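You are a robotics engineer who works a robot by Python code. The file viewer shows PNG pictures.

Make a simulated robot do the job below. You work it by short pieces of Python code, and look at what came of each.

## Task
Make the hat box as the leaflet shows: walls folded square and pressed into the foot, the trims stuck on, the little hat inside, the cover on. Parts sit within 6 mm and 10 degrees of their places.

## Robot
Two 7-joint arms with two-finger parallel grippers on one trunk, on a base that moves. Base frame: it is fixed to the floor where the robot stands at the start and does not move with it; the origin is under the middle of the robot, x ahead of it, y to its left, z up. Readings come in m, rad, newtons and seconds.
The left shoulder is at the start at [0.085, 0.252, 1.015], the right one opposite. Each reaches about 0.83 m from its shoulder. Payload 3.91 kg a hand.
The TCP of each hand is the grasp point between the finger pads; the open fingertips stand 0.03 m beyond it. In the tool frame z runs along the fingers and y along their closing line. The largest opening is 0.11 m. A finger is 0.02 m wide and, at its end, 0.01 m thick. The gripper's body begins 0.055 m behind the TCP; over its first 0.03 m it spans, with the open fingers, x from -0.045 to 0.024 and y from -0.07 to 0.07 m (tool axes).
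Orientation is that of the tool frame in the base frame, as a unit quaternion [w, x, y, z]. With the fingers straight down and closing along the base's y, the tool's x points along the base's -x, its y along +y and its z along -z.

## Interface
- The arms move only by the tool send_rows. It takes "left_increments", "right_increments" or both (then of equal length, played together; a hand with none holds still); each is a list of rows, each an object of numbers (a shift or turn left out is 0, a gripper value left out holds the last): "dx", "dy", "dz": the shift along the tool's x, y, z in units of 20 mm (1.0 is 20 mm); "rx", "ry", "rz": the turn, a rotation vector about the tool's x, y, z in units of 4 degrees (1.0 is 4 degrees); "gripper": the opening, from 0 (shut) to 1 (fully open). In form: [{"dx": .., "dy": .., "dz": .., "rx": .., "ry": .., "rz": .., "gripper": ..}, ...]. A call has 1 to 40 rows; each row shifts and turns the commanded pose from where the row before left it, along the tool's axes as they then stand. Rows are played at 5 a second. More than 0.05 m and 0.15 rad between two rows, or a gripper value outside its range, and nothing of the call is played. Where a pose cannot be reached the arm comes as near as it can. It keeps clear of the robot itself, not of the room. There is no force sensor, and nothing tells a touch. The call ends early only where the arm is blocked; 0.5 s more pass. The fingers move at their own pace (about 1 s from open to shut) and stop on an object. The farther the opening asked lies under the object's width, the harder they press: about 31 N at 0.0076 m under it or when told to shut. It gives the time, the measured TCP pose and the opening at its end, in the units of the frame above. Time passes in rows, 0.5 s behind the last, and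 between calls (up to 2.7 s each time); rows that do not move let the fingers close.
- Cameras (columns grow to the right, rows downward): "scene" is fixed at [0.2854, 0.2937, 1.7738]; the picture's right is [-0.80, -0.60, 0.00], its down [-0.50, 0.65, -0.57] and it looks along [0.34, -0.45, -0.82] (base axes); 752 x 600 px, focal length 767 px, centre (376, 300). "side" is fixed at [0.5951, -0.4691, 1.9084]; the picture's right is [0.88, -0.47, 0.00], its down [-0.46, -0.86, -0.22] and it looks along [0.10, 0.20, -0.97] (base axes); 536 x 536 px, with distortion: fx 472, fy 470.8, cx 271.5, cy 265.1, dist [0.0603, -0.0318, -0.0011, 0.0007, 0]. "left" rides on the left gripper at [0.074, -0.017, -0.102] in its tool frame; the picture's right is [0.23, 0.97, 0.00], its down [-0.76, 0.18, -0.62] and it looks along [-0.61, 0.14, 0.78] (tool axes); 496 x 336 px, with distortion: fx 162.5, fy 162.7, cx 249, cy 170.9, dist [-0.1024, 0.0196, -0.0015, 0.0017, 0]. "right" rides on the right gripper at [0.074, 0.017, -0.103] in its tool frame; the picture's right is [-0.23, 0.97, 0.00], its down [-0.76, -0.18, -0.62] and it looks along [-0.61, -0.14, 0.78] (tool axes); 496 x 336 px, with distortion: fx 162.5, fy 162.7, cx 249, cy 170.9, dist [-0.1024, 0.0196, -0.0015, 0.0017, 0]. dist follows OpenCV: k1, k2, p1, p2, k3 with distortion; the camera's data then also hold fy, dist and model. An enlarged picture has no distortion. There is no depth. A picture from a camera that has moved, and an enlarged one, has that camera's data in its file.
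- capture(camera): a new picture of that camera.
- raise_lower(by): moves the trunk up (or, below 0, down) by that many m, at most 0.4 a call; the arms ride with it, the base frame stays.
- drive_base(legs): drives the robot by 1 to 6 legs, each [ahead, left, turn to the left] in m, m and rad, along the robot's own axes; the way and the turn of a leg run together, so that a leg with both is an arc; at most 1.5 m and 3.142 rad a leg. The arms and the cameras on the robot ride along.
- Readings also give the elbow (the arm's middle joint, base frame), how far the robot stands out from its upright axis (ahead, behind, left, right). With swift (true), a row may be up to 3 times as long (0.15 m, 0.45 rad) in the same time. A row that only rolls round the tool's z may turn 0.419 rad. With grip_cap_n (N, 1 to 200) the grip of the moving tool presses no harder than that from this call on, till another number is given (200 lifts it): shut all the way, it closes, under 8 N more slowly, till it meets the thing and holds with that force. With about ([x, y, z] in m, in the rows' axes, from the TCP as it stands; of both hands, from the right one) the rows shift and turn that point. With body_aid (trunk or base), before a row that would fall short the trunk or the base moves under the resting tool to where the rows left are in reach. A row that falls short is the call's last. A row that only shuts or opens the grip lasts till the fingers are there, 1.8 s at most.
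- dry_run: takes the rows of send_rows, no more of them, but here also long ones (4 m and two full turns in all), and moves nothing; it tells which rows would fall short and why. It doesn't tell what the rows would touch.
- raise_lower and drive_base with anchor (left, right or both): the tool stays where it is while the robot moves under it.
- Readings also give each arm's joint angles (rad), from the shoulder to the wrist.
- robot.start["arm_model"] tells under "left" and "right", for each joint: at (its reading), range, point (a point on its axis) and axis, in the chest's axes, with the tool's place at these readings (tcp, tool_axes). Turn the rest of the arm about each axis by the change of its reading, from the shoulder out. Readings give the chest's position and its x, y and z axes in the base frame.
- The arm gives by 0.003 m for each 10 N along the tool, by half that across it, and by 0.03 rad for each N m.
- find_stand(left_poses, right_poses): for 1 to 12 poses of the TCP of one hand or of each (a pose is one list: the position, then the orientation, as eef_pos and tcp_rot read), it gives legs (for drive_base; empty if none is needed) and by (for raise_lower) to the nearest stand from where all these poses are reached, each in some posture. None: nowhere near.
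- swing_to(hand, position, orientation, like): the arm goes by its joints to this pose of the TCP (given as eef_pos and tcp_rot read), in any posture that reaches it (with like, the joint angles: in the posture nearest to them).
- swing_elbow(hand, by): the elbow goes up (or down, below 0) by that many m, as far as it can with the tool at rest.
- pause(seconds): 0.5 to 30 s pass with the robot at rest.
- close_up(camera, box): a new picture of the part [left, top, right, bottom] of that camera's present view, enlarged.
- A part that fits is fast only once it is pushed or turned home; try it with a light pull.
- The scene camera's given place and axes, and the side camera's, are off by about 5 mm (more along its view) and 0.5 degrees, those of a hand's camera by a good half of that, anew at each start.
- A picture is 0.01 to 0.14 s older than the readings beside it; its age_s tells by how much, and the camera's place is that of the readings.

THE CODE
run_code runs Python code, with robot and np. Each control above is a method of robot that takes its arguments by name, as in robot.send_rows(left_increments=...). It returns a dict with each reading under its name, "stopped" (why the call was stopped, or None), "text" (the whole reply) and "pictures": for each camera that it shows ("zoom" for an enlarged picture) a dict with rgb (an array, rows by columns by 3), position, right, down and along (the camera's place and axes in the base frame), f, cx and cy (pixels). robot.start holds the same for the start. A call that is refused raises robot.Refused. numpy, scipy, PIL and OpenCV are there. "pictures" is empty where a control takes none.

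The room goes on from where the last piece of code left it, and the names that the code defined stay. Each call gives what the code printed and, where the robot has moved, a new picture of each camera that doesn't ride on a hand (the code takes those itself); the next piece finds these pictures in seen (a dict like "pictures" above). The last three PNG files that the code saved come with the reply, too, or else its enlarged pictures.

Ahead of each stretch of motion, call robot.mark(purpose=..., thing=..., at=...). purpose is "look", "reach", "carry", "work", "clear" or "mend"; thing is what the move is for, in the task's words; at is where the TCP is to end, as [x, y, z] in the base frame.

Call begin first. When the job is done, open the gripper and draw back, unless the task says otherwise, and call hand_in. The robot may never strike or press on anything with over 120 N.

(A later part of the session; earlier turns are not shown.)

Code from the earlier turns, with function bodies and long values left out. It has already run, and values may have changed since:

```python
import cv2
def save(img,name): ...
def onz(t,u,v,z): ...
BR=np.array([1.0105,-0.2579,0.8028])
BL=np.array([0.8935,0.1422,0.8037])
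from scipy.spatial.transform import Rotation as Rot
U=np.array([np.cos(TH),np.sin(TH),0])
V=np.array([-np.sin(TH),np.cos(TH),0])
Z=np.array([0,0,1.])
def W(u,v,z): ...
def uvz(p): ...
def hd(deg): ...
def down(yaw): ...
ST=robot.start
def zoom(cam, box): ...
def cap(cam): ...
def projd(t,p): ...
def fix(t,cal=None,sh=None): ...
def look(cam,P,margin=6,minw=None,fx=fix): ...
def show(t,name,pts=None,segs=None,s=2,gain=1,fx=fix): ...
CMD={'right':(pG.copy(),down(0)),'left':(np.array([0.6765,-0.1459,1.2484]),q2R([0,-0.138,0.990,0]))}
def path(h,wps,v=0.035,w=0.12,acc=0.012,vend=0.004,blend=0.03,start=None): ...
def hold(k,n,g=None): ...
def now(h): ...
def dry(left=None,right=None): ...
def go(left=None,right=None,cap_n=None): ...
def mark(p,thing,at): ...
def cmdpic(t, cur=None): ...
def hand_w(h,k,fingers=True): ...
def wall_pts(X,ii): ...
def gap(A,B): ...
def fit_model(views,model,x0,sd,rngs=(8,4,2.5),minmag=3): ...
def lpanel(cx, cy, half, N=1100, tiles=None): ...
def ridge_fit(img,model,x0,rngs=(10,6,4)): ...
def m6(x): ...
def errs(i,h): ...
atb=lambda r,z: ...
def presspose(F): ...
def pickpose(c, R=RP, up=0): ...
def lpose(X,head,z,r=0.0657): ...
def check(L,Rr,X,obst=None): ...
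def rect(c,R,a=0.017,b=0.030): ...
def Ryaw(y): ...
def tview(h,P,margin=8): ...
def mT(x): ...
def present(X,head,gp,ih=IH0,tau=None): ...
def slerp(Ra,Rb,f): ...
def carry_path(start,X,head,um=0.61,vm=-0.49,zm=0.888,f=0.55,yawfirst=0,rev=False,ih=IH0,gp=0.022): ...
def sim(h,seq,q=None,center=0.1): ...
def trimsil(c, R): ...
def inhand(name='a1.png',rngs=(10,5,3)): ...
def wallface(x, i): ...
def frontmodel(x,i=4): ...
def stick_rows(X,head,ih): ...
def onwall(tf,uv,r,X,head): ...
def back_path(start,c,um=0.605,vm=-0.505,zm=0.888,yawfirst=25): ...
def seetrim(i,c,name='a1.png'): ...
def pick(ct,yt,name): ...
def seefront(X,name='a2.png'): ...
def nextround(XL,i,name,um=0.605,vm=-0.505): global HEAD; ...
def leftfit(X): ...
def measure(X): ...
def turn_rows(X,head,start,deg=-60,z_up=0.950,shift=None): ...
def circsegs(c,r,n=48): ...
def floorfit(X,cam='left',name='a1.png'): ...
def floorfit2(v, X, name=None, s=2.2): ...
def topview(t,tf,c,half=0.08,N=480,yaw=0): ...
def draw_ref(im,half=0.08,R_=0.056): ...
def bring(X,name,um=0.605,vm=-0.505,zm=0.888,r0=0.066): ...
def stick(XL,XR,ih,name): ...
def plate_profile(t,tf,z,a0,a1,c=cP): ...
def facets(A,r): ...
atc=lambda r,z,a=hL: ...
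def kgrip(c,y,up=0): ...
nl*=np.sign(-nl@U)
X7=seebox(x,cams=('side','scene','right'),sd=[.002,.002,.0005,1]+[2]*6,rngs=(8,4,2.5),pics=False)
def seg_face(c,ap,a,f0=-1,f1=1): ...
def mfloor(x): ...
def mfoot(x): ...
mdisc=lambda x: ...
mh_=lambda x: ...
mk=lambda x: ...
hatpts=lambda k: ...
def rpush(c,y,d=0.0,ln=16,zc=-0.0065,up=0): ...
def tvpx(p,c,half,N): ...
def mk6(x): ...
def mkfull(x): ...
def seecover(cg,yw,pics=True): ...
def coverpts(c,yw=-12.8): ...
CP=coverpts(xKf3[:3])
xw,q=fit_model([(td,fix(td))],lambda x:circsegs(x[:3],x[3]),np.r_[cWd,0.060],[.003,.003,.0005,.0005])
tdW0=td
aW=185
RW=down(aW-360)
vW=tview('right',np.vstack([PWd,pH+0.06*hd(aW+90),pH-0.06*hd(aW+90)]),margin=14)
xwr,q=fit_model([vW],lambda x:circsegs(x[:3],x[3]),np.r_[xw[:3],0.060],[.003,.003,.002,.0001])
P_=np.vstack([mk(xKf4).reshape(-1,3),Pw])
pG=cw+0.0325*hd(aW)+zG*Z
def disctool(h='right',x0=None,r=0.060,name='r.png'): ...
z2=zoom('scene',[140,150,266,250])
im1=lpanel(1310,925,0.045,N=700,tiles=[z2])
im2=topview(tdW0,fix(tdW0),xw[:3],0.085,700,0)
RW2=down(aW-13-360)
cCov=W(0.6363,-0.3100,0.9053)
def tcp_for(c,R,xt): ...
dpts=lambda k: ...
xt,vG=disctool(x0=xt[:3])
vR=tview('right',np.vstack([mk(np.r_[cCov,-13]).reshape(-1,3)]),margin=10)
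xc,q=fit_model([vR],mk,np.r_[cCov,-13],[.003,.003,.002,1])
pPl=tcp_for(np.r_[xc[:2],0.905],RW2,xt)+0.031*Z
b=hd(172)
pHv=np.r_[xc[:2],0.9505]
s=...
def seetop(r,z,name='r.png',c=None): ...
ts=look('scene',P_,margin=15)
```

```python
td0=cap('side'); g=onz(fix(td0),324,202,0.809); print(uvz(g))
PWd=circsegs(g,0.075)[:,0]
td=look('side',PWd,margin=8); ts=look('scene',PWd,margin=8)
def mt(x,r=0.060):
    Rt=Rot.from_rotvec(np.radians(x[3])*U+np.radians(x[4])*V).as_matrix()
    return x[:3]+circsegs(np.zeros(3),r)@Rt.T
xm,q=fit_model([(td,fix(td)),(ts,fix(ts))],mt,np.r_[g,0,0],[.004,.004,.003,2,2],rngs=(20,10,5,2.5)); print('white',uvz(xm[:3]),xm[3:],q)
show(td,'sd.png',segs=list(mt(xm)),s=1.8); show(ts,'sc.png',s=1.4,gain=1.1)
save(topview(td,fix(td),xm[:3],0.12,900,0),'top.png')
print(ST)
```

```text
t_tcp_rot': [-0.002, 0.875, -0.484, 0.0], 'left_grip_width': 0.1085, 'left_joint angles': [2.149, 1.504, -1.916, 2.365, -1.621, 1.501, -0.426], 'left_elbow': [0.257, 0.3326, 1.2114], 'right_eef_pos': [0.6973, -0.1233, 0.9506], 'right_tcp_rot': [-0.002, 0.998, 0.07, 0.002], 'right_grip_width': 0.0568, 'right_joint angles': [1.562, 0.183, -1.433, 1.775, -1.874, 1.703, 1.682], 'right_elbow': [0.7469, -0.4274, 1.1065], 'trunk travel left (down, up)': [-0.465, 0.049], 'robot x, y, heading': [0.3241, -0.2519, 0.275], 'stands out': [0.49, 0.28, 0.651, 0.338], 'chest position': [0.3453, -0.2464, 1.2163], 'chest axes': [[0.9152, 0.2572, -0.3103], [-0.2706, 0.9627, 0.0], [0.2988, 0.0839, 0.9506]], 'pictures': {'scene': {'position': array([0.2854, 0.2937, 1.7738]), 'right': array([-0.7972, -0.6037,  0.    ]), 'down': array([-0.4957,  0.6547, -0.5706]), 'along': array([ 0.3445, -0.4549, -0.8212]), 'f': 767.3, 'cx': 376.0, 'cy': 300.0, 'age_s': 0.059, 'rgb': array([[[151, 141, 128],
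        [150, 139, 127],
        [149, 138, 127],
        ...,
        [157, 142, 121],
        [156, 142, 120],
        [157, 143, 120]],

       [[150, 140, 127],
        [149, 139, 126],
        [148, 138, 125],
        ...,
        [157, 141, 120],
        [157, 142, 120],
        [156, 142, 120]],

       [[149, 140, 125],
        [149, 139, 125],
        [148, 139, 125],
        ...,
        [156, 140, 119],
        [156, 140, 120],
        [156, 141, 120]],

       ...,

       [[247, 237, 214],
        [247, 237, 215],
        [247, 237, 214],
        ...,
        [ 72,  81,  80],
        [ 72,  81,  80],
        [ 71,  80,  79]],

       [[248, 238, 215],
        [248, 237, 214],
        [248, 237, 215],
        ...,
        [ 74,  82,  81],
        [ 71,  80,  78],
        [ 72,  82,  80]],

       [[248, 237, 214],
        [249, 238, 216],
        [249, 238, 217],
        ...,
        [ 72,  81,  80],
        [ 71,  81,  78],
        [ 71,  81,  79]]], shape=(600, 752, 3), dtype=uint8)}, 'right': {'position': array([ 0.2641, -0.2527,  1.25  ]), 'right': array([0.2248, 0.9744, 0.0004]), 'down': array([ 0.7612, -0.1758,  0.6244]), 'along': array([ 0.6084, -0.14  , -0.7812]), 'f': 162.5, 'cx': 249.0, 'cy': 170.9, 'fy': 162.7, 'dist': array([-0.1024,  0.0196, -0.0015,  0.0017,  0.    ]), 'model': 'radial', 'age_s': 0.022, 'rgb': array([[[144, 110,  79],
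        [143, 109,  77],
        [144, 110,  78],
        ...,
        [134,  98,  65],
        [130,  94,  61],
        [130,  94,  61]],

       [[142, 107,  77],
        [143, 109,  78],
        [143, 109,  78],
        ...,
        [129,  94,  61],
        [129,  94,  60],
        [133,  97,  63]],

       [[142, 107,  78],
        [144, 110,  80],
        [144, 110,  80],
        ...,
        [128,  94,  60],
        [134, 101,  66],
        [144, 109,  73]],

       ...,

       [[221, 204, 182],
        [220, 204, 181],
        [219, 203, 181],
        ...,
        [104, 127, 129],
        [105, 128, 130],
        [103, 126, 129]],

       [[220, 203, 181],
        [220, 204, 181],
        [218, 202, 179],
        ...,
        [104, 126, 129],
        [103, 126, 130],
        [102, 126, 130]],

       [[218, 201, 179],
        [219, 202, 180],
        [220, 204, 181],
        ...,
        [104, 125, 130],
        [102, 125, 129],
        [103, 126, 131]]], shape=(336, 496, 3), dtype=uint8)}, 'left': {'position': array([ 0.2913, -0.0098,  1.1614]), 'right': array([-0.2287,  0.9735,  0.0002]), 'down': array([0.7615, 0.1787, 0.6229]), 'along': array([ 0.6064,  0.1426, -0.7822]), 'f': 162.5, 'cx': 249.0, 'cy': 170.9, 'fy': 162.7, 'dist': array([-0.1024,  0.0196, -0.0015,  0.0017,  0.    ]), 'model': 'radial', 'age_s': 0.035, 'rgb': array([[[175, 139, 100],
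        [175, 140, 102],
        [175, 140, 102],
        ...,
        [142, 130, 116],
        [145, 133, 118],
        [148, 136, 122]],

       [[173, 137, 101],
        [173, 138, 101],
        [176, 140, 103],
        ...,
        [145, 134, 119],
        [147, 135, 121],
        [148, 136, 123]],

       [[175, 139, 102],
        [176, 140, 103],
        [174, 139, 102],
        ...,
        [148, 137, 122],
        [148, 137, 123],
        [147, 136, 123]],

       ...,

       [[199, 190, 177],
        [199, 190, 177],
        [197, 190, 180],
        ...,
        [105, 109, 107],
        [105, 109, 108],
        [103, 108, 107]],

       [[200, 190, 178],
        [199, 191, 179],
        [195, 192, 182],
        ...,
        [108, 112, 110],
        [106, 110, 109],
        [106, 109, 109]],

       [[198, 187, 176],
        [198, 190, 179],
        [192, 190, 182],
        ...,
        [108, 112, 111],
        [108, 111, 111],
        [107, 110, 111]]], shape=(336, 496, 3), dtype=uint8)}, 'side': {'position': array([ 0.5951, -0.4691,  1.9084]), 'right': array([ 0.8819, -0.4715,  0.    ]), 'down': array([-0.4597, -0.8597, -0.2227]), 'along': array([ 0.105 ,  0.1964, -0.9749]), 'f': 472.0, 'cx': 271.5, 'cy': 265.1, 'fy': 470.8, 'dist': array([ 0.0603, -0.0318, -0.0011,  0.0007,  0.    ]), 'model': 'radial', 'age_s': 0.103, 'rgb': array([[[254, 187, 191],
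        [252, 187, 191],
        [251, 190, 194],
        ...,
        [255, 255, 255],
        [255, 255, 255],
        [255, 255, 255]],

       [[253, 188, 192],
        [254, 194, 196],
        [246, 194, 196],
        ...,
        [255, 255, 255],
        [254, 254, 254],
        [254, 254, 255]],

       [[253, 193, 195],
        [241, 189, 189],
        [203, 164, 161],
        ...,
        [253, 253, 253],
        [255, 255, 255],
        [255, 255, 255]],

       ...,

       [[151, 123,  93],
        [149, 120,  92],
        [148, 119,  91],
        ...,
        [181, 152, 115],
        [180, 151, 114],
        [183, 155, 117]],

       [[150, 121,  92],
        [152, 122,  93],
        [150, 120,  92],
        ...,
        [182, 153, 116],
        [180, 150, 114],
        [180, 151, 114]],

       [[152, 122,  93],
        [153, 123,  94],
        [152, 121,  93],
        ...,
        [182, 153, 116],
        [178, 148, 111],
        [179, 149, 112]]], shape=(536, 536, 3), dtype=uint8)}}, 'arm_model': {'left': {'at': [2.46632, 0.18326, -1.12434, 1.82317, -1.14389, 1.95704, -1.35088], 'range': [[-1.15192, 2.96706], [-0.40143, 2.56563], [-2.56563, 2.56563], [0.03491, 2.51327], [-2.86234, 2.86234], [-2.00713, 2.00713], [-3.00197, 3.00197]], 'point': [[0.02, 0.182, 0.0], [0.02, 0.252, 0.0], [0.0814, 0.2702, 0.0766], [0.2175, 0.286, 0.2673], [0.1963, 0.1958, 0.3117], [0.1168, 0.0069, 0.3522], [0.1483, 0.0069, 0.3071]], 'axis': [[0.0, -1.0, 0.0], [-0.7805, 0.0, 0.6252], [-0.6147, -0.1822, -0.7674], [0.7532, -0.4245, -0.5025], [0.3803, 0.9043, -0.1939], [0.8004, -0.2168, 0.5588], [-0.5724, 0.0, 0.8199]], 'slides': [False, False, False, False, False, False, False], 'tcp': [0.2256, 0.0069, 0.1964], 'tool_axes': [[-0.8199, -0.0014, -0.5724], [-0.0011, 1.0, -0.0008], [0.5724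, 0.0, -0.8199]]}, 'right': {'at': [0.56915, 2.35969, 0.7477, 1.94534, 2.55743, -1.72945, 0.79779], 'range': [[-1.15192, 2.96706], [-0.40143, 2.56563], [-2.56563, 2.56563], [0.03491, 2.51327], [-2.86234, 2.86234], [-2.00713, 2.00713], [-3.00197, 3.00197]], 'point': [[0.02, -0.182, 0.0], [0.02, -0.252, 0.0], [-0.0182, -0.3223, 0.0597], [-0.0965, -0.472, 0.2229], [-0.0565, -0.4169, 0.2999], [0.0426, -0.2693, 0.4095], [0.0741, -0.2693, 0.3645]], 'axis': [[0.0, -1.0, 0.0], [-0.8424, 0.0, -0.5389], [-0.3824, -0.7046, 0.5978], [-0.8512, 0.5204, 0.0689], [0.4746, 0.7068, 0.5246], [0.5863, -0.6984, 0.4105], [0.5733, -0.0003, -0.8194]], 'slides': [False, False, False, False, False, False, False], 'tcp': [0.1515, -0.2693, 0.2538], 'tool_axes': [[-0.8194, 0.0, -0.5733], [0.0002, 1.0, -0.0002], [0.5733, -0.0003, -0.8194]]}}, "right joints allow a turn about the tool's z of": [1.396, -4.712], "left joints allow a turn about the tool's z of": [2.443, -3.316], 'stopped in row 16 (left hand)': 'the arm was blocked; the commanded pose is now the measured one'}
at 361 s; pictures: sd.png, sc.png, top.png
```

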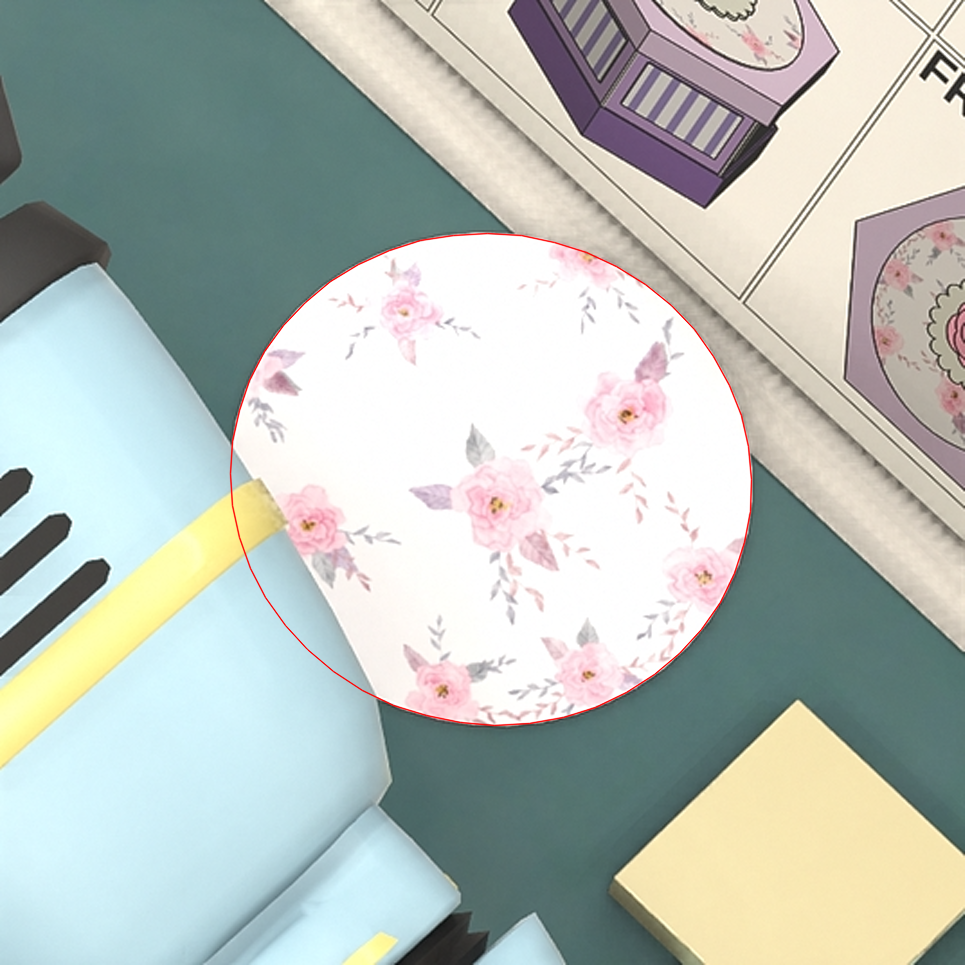

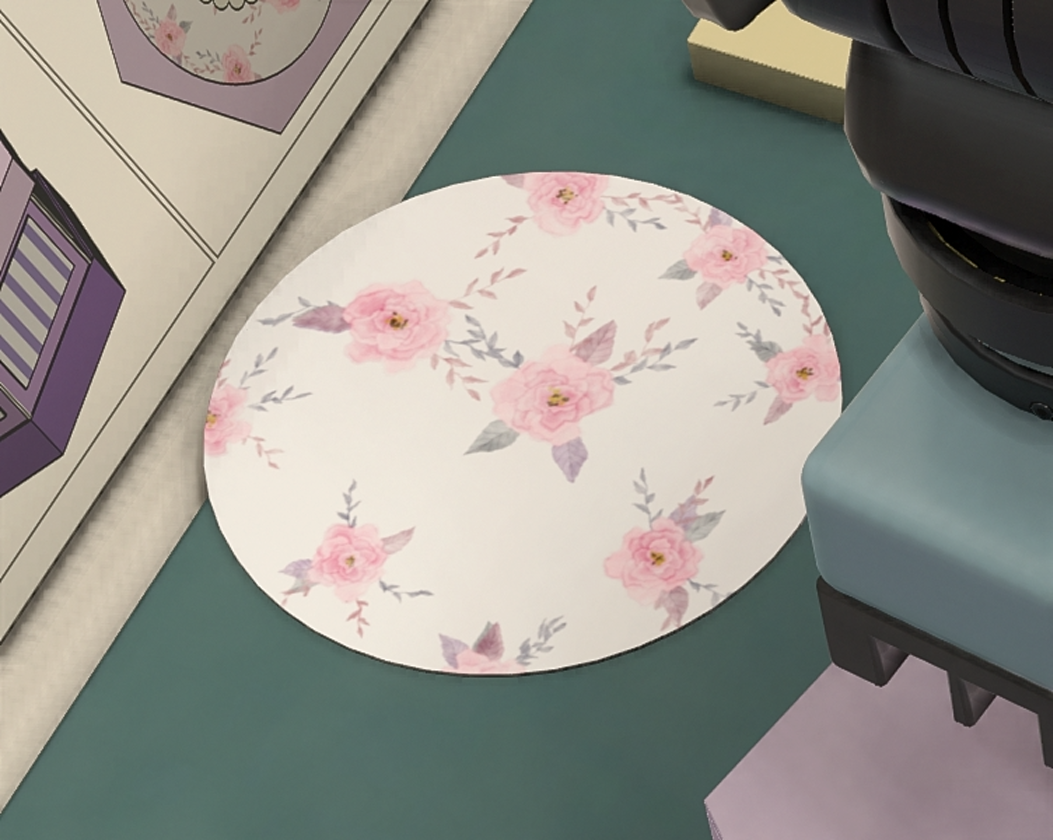

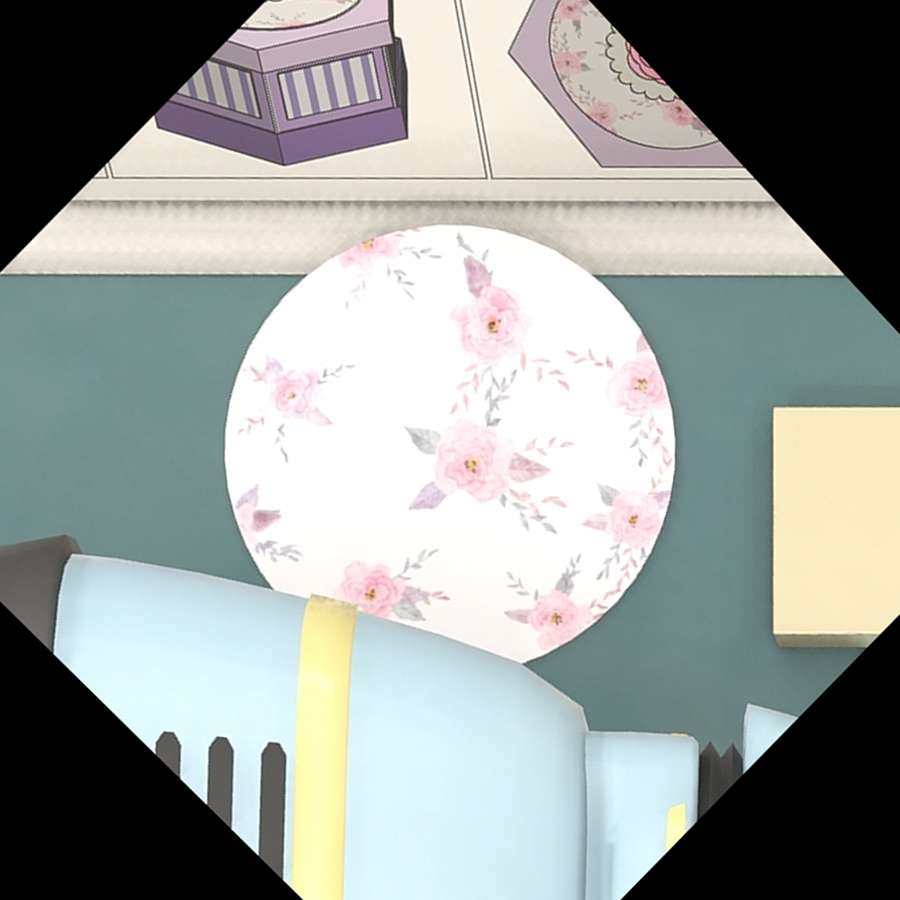

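```python
print('white',uvz(xm[:3]),xm[3:].round(1))
aW=172; RW=down(aW-360); cw=xm[:3].copy()
pH=np.r_[(cw+0.043*hd(aW))[:2],0.8085+0.03+0.016]
k0=now('right')
s=path('right',[(k0[0]+0.012*Z+0.02*hd(-35),RW,0.01),(pH+0.10*Z+0.012*hd(aW),RW,0.07),(pH+0.04*Z,RW,0.109),(pH,RW,0.109)],v=0.03,acc=0.009,vend=0.002,blend=0.025)
BX=np.vstack([CP,wall_pts(X7,range(6))])
print(len(s),[gap(hand_w('right',x),BX) for x in s])
print('leaflet',[round(float(((hand_w('right',x)-BL)@nl).min()),3) for x in s[-4:]], round(float(((hand_w('right',(pH-0.017*Z-0.01*hd(aW),RW,0.11))-BL)@nl).min()),3))
dry(right=s)
```

```text
white [ 0.8284 -0.4101  0.8084] [-0.  -0.1]
13 [18, 23, 26, 25, 24, 31, 53, 68, 72, 63, 53, 48, 47]
leaflet [0.105, 0.095, 0.088, 0.085] 0.068
every row is in reach
at 361 s; pictures: scene, side
```

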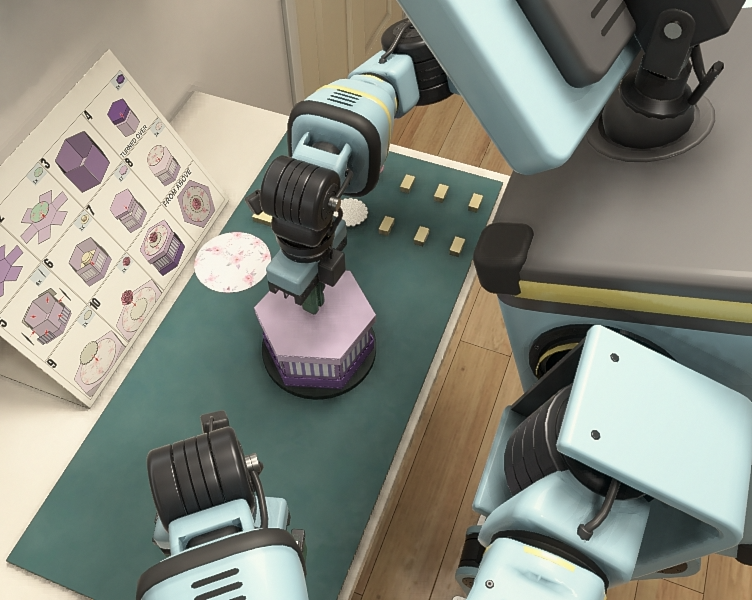

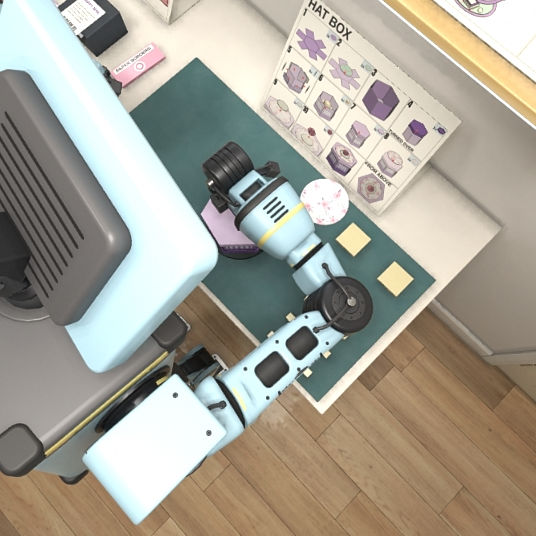

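```python
mark('mend','white floral disc',pH)
go(right=s)
xt,vG=disctool(x0=[0.043,0,0.046])
print(uvz(CMD['right'][0]))
p,R=CMD['right']; c=p+R@xt[:3]
z3=look('right',[c+0.06*hd(-8)+0.02*e for e in (V,-V,Z*.3,-Z*.3)],margin=4,fx=cmdpic); show(z3,'rim.png',s=2)
```

```text
["right joints allow a turn about the tool's z of: [2.269, -4.014]"]
t 363.5 rows 13 chest z 1.2162
left uvz [0.56 0.04 1.  ] err mm [-1.  -2.1  0.2] fk [-0.7 -2.7  0.1] rot [ 0.2 -0.2 -0. ] grip 0.1085 q [ 2.15  1.5  -1.92  2.37 -1.62  1.5  -0.43]
right uvz [ 0.7858 -0.4041  0.8545] err mm [ 0.6  0.9 -0.5] fk [-0.9 -0.6 -0.5] rot [ 0.1 -0.   0.1] grip 0.1086 q [ 1.5   0.25 -1.45  1.22 -1.93  1.46  1.1 ]
in tool mm [42.2 -1.5 44.7] tilt [0.5 0.2] n=129 inl=0.99 med=0.11 world [ 0.8278 -0.4085  0.8098]
[ 0.7858 -0.4041  0.8545]
at 364 s; pictures: scene, side, r.png, rim.png
```

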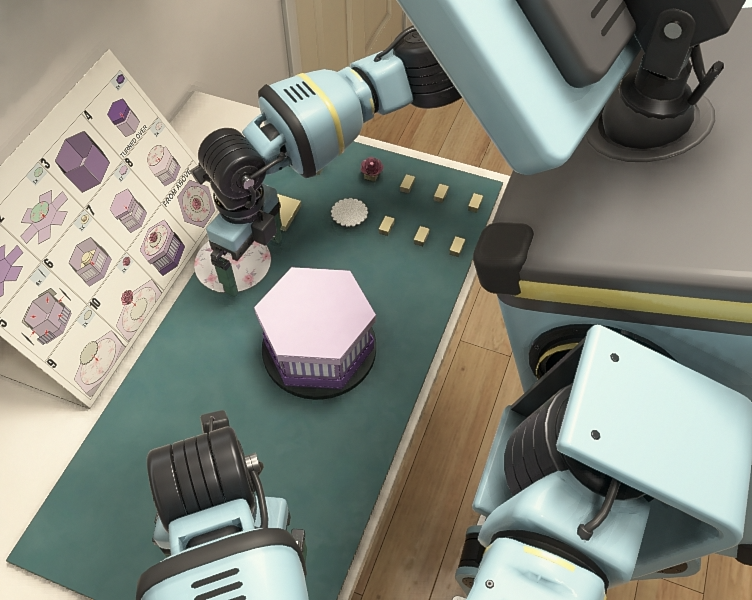

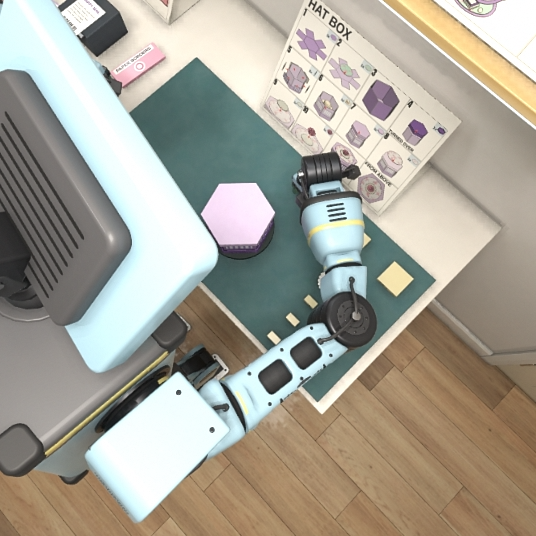

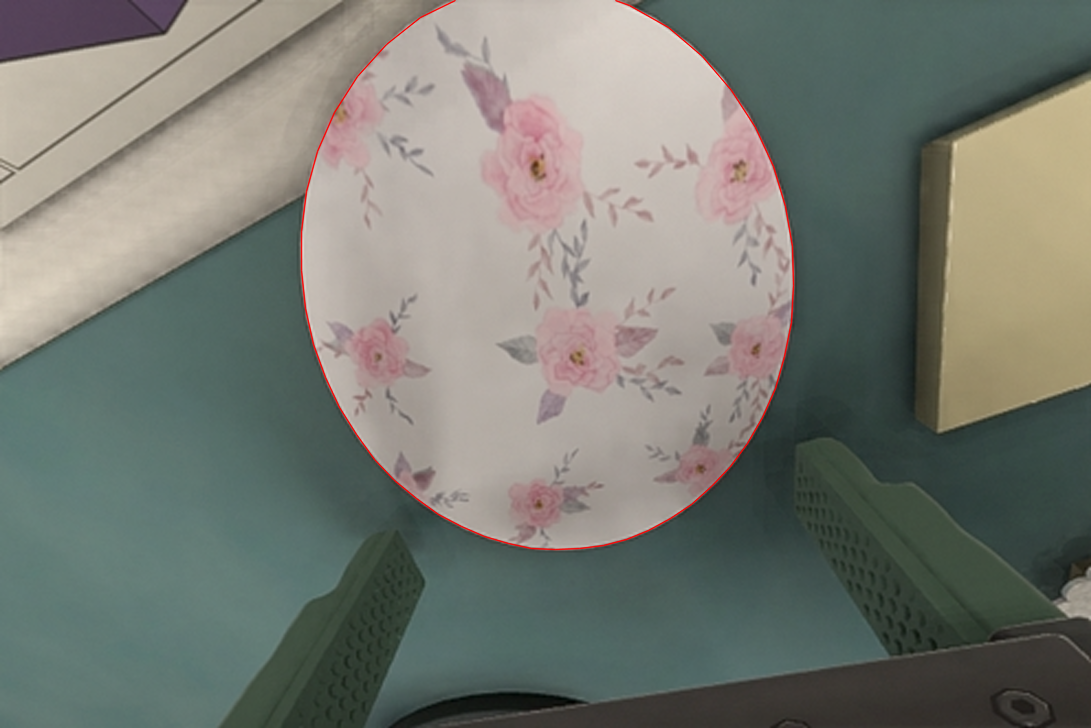

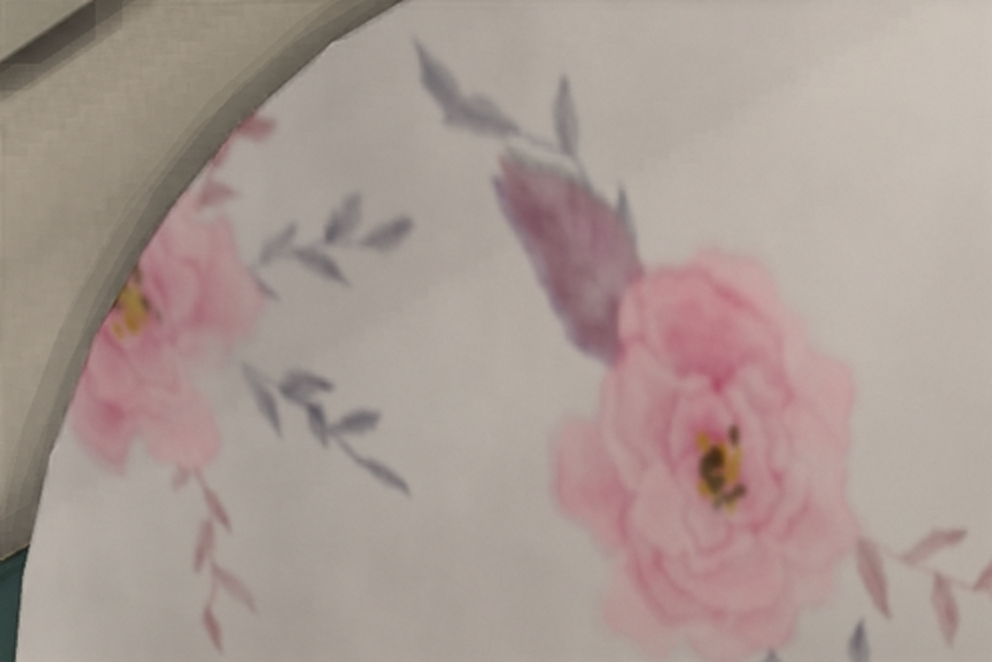

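```python
p,R=CMD['right']; cw=p+R@xt[:3]; b=hd(aW)
at=lambda off,z:np.r_[(cw+off*b)[:2],z]
pG=at(0.0330,0.8372)
s=path('right',[(at(0.0415,0.8445),RW,0.109),(at(0.040,0.8385),RW,0.109),(at(0.037,0.8372),),(pG,RW,0.109)],v=0.005,acc=0.003,vend=0.001,blend=0.001)
s+=hold(s[-1],1)+hold(s[-1],5,0.103)
mark('mend','white floral disc',pG)
go(right=s,cap_n=6)
xt,vG=disctool(x0=[0.035,0,0.029])
z3=look('right',[pG-0.03*Z+0.055*hd(aW+90)+0.012*e for e in (U,-U,V,-V,Z,-Z)],margin=2,fx=cmdpic); z4=look('right',[pG-0.03*Z-0.055*hd(aW+90)+0.012*e for e in (U,-U,V,-V,Z,-Z)],margin=2,fx=cmdpic)
save(np.hstack([show(z4,None,s=1.3,gain=1.5),show(z3,None,s=1.3,gain=1.5)]),'tips.png')
```

```text
["right joints allow a turn about the tool's z of: [2.269, -4.014]"]
t 366.4 rows 12 chest z 1.2166
left uvz [0.56 0.04 1.  ] err mm [-1.3 -2.   0.2] fk [-0.3 -2.   0.6] rot [ 0.2 -0.2 -0. ] grip 0.1085 q [ 2.15  1.5  -1.92  2.37 -1.62  1.5  -0.43]
right uvz [ 0.7951 -0.4039  0.8372] err mm [0.4 0.1 1.6] fk [0.6 0.5 1.8] rot [ 0.  0. -0.] grip 0.1028 q [ 1.48  0.22 -1.46  1.13 -1.94  1.43  1.06]
in tool mm [35.9  0.3 30.6] tilt [2.5 7.3] n=99 inl=0.80 med=0.25 world [ 0.8306 -0.4093  0.8066]
at 366 s; pictures: scene, side, r.png, tips.png
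```

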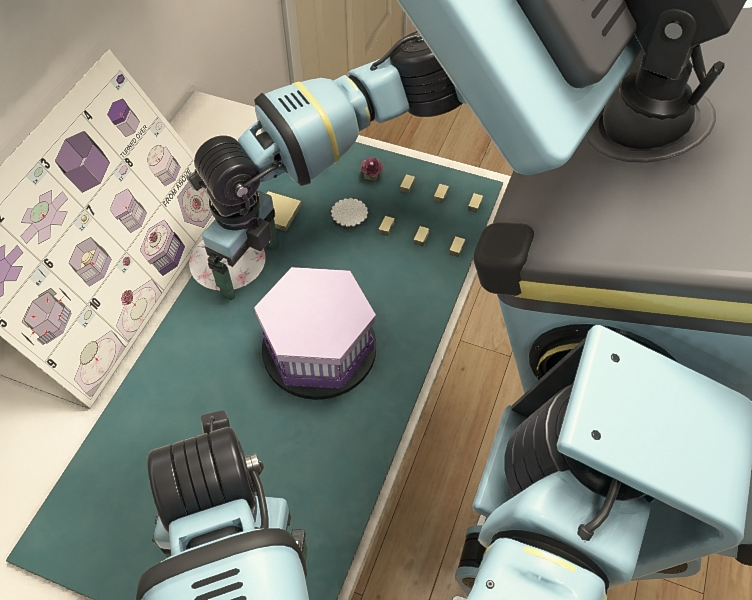

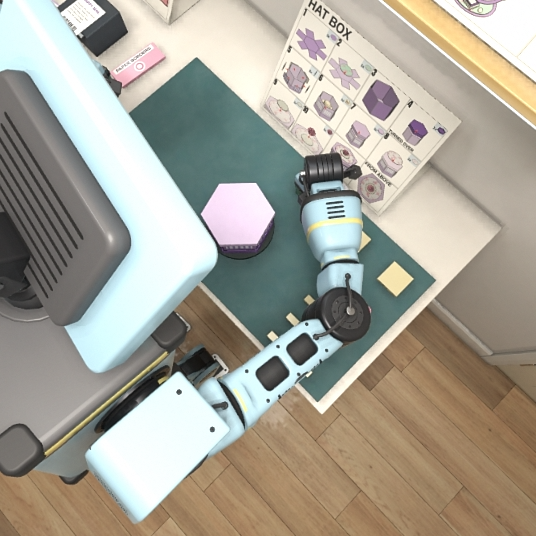

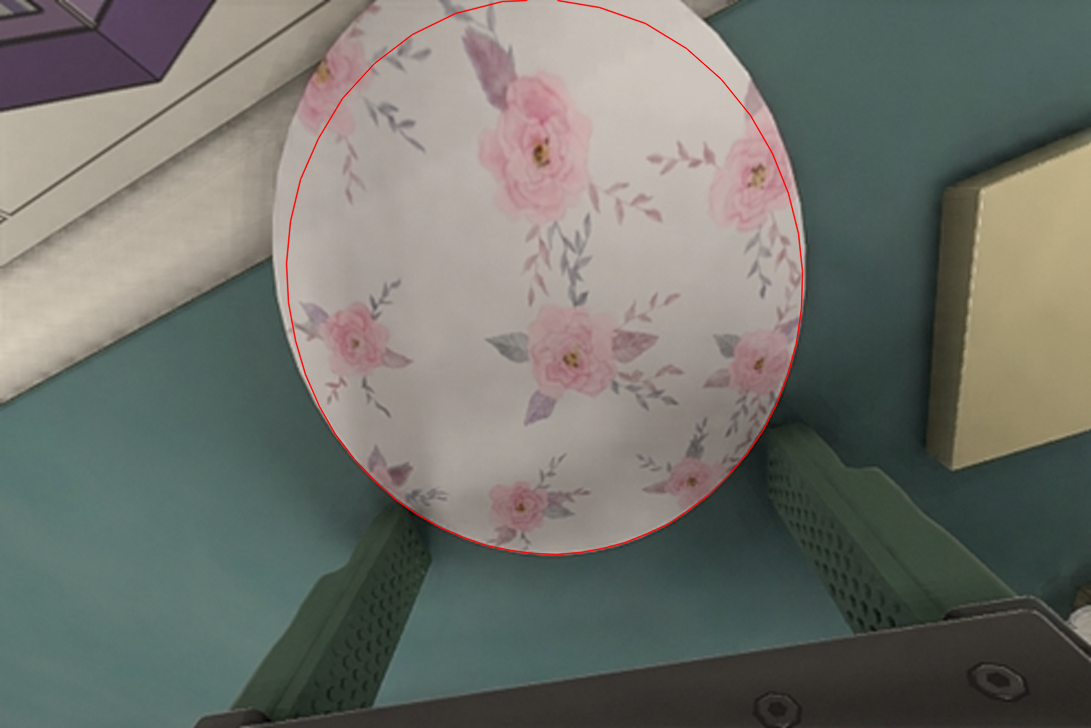

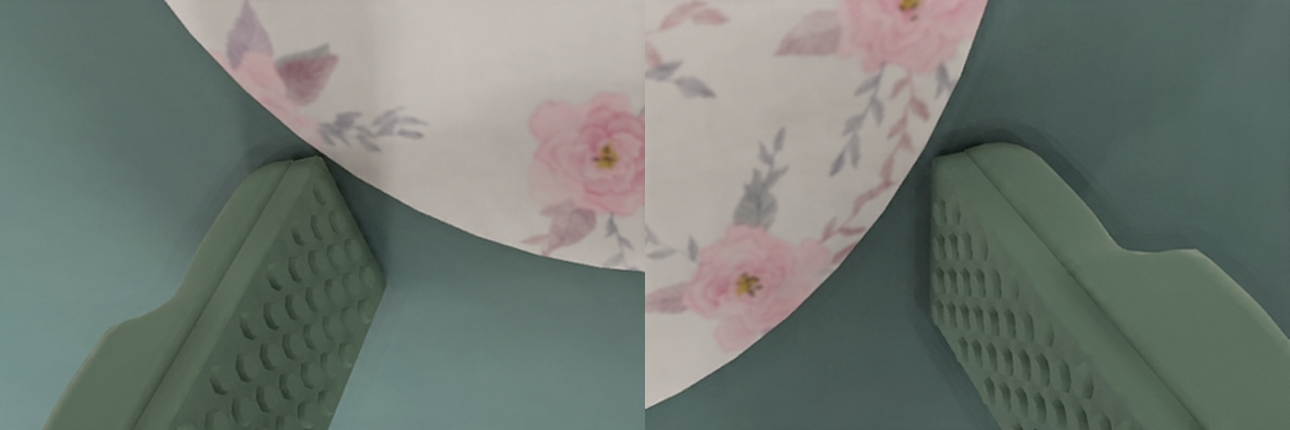

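```python
p,R=CMD['right']
v=vG
m=lambda x:p+R@x[:3]+circsegs(np.zeros(3),0.06)
x,q=fit_model([v],m,[0.041,0,0.0275],[.003,.003,.002],rngs=(12,6,3)); print((x*1000).round(1),q,uvz(p+R@x))
show(v[0],'r.png',segs=list(m(x)),fx=lambda _:v[1],s=2.2,gain=1.2)
cw2=p+R@x
ts=look('scene',circsegs(cw2,0.075)[:,0],margin=5); show(ts,'sc.png',s=1.5,gain=1.1)
z5=look('scene',[W(0.47,-0.2,0.8),W(0.44,-0.3,0.8),W(0.47,-0.3,0.8)],margin=5); show(z5,'edge.png',s=1.3)
print(uvz(BL),uvz(BR),nl@U,nl@Z)
```

```text
[42.6 -0.7 28.7] n=123 inl=0.98 med=0.12 [ 0.8374 -0.4091  0.8085]
[ 0.8982 -0.1085  0.8037] [ 0.9009 -0.5253  0.8028] -0.8738993263938407 0.48606080171987137
at 366 s; pictures: r.png, sc.png, edge.png
```

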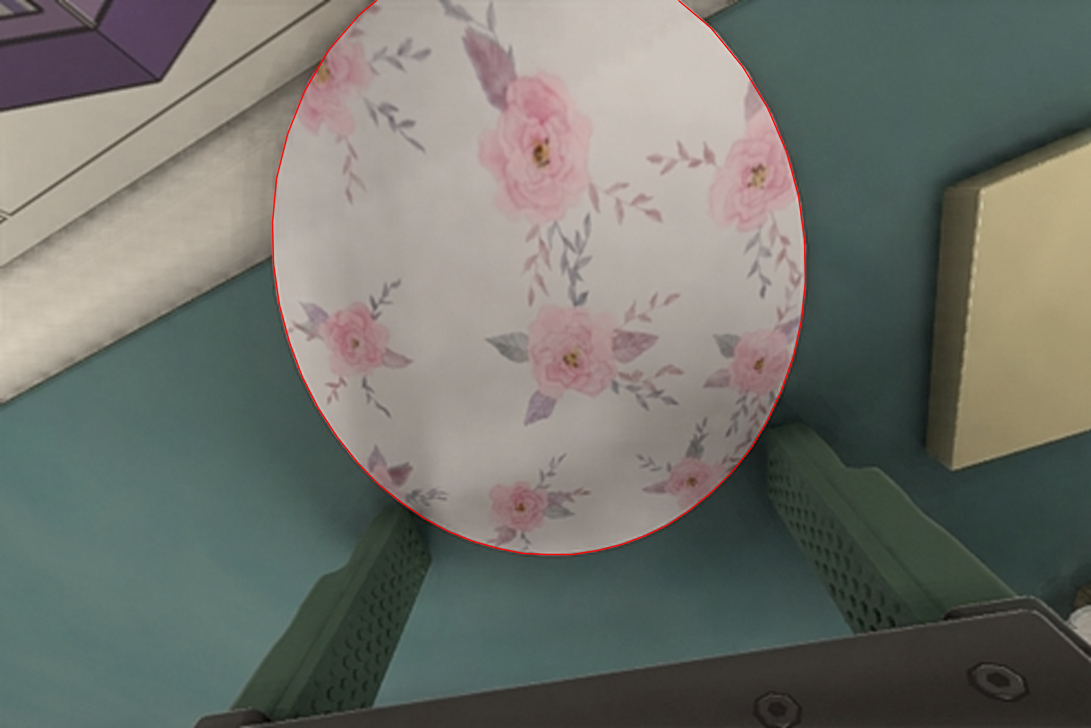

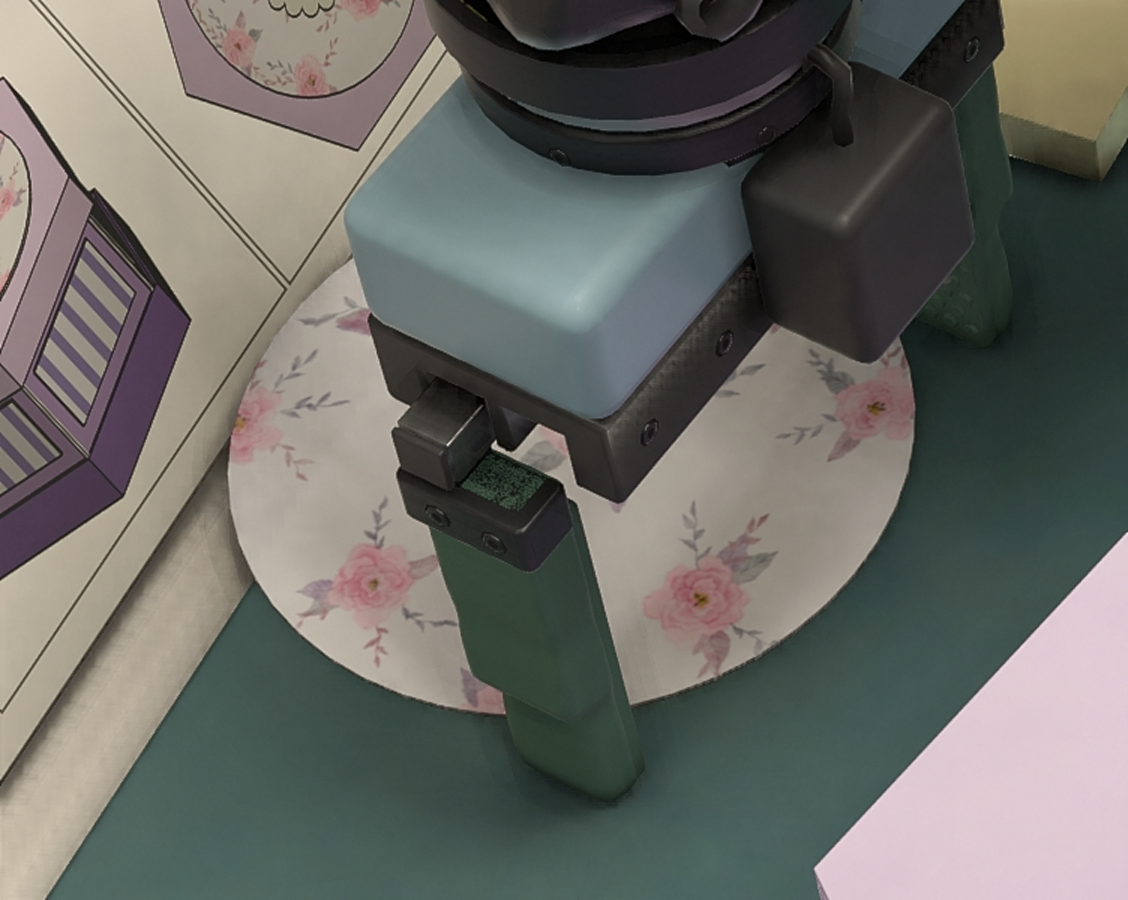

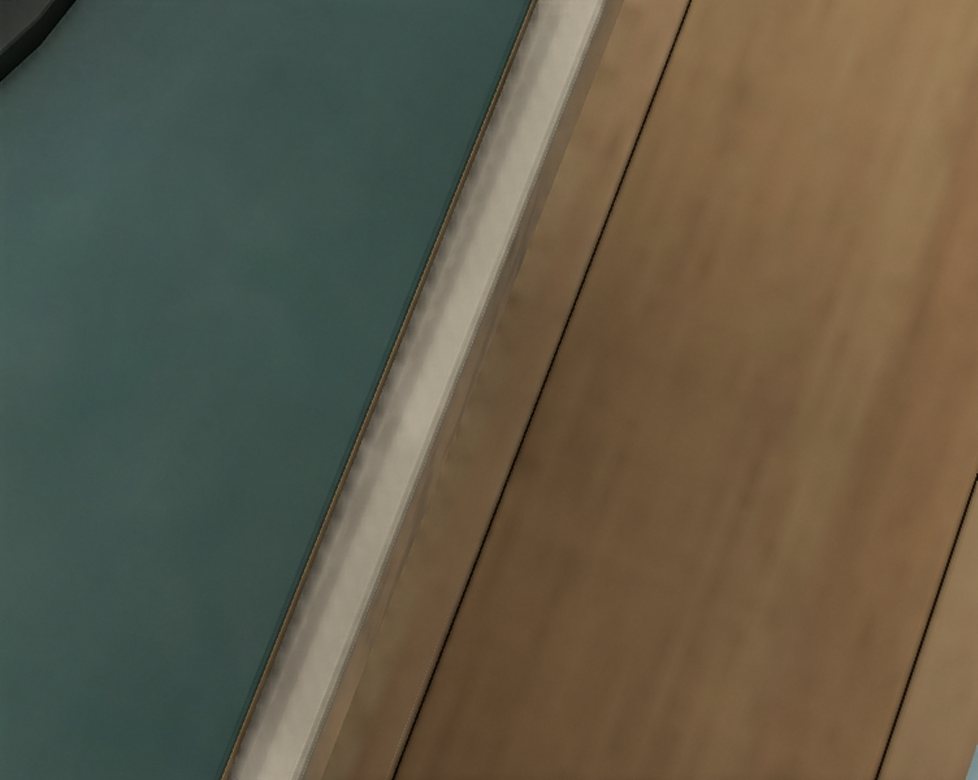

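```python
def radial(t,tf,c,N=1440,r0=0.0585,r1=0.0615,M=61):
    a=np.arange(N)*360/N; rr=np.linspace(r0,r1,M)
    P=c+rr[None,:,None]*np.array([hd(x) for x in a])[:,None,:]
    uv=projd(tf,P.reshape(-1,3)).reshape(N,M,2).astype(np.float32)
    im=cv2.remap(np.asarray(t['rgb']).astype(np.float32)[...,0],uv[...,0],uv[...,1],cv2.INTER_CUBIC)
    g=-np.gradient(im,axis=1); g=np.clip(g,0,None)**2; r=(g*rr).sum(1)/np.maximum(g.sum(1),1e-6)
    return a,r
a_,r_=radial(tdW0,fix(tdW0),xw[:3]); F=np.fft.rfft(r_-r_.mean())/len(r_)*2
k=np.argsort(-np.abs(F[10:80]))[:4]+10; print([(int(i),round(abs(F[i])*1e3,3),round(-np.degrees(np.angle(F[i]))/i,2)) for i in k])
def polar(t,tf,c):
    a=np.arange(720)*.5; rr=np.linspace(0.015,0.057,60)
    P=c+rr[None,:,None]*np.array([hd(x) for x in a])[:,None,:]
    uv=projd(tf,P.reshape(-1,3)).reshape(720,60,2).astype(np.float32)
    im=cv2.remap(np.asarray(t['rgb']).astype(np.float32),uv[...,0],uv[...,1],cv2.INTER_LINEAR)+1
    f=np.clip((im[...,0]-im[...,1])/im[...,0],0,.4); return f-f.mean(0)
PW0=polar(tdW0,fix(tdW0),xw[:3])
def discyaw(t,tf,c):
    B=polar(t,tf,c); cc=np.fft.irfft(np.fft.rfft(B,axis=0)*np.conj(np.fft.rfft(PW0,axis=0)),axis=0).sum(1); i=int(cc.argmax()); y0,y1,y2=cc[i-1],cc[i],cc[(i+1)%720]
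    return ((i+.5*(y0-y2)/(y0-2*y1+y2))*.5+180)%360-180, cc.max()/np.sqrt((B**2).sum()*(PW0**2).sum())
print('now',discyaw(vG[0],vG[1],cw2),'first pick',discyaw(vW[0],vW[1],xwr[:3]))
```

```text
[(48, np.float64(0.049), np.float64(-0.11)), (23, np.float64(0.008), np.float64(2.25)), (33, np.float64(0.008), np.float64(-2.79)), (28, np.float64(0.008), np.float64(-1.24))]
now (np.float32(148.74939), np.float32(0.95390594)) first pick (np.float32(-0.048721313), np.float32(0.9466483))
at 366 s; pictures: none, as the robot has not moved
```

```python
aW2=167.6; RWb=down(aW2-360)
at2=lambda off,z,a=aW2:np.r_[(cw2+off*hd(a))[:2],z]
pG=at2(0.0328,0.8380)
s=[(at2(0.0426,0.8392,171),slerp(RW,RWb,.25),0.11),(at2(0.0415,0.8398,169),slerp(RW,RWb,.7),0.11),(at2(0.039,0.8395),RWb,0.11),(at2(0.0365,0.8385),RWb,0.11),(at2(0.0348,0.8380),RWb,0.11),(at2(0.0336,0.8380),RWb,0.11),(pG,RWb,0.11)]
mark('mend','white floral disc',pG)
go(right=s)
def discflat(x0,name='r.png'):
    p,R=CMD['right']; v=tview('right',circsegs(p+R@np.array(x0),0.07)[:,0],margin=8)
    m=lambda x:p+R@x[:3]+circsegs(np.zeros(3),0.06)
    x,q=fit_model([v],m,x0,[.003,.003,.002],rngs=(14,6,3)); c=p+R@x
    print('tool mm',(x*1000).round(1),q,uvz(c),'yaw',discyaw(v[0],v[1],c))
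    show(v[0],name,segs=list(m(x)),fx=lambda _:v[1],s=2.2,gain=1.2); return x,v
xt,vG=discflat([0.034,0,0.0287])
```

```text
["right joints allow a turn about the tool's z of: [1.92, -4.014]"]
t 368.1 rows 7 chest z 1.2165
left uvz [0.56 0.04 1.  ] err mm [-1. -2.  0.] fk [ 0.1 -2.   0.4] rot [ 0.2 -0.2 -0. ] grip 0.1085 q [ 2.15  1.5  -1.92  2.37 -1.62  1.5  -0.43]
right uvz [ 0.8053 -0.4021  0.838 ] err mm [-1.9 -0.2 -0.5] fk [-0.4 -0.6  0.2] rot [0.  0.1 0.4] grip 0.1097 q [ 1.49  0.19 -1.45  1.07 -1.94  1.42  1.09]
tool mm [34.6 -0.2 28.3] n=144 inl=0.99 med=0.18 [ 0.8392 -0.4093  0.8097] yaw (np.float32(148.80853), np.float32(0.95381546))
at 368 s; pictures: scene, side, r.png
```

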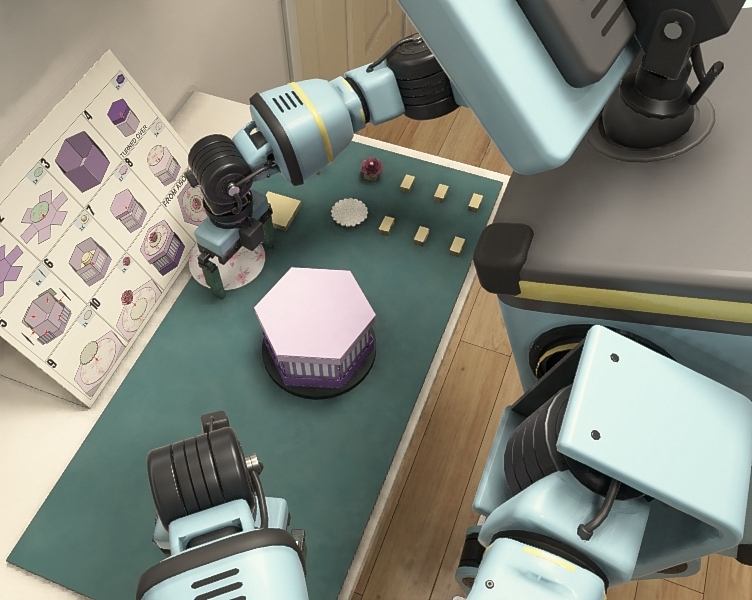

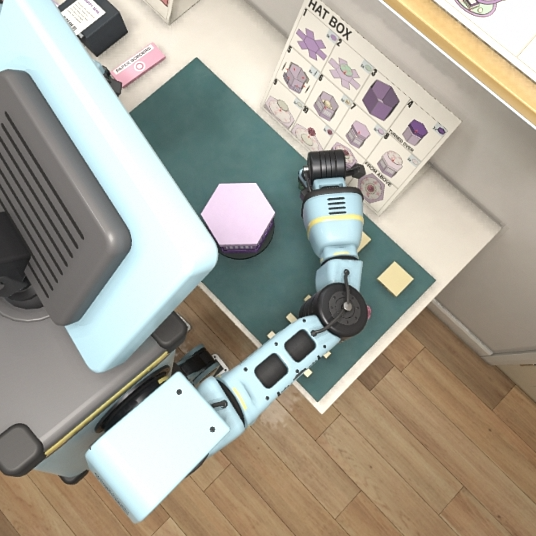

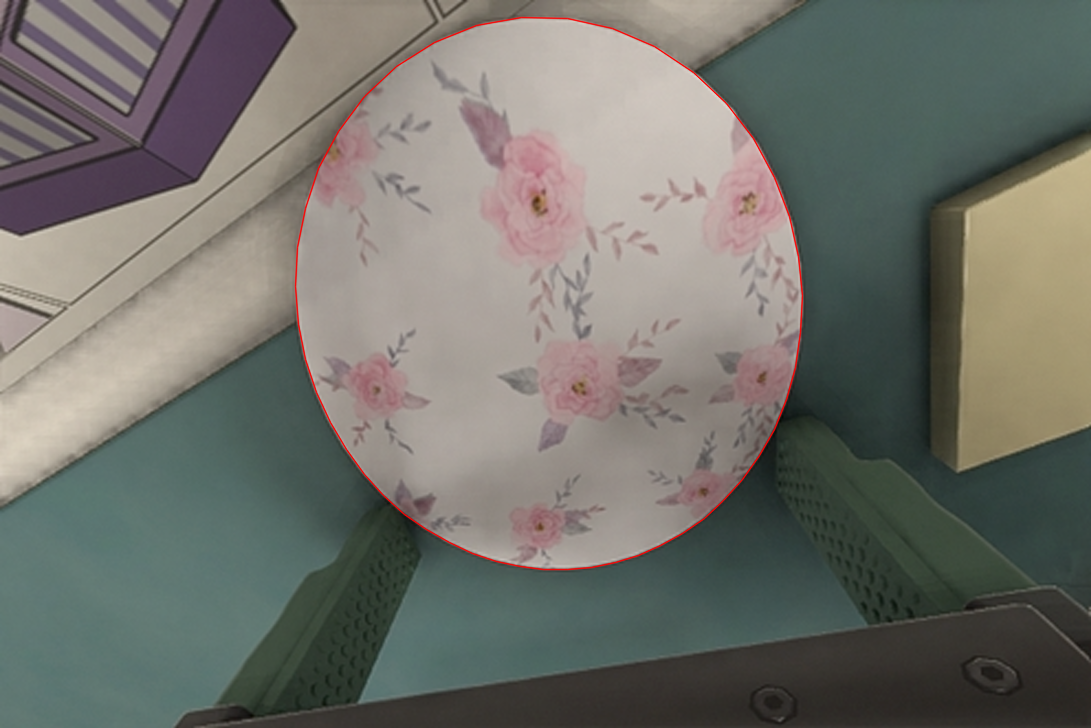

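```python
pG=at2(0.0314,0.8381)
s=[(at2(0.0320,0.8381),RWb,0.11),(pG,RWb,0.11)]
mark('mend','white floral disc',pG)
go(right=s)
xt,vG=discflat(xt)
if xt[0]<0.0343:
    go(right=hold(now('right'),4,0.1062),cap_n=6)
    xt,vG=discflat(xt)
```

```text
["right joints allow a turn about the tool's z of: [1.92, -4.014]"]
t 368.8 rows 2 chest z 1.2165
left uvz [0.56 0.04 1.  ] err mm [-1.1 -2.   0.2] fk [-0.  -1.9  0.4] rot [ 0.2 -0.2 -0. ] grip 0.1085 q [ 2.15  1.5  -1.92  2.37 -1.62  1.5  -0.43]
right uvz [ 0.8067 -0.4024  0.8381] err mm [-2.   0.8  0.4] fk [-0.2  0.6  0.7] rot [0.  0.  0.4] grip 0.1097 q [ 1.49  0.18 -1.45  1.06 -1.94  1.42  1.09]
tool mm [34.8 -0.4 27.7] n=144 inl=0.99 med=0.40 [ 0.8407 -0.4095  0.8104] yaw (np.float32(149.30966), np.float32(0.93987596))
at 369 s; pictures: scene, side, r.png
```

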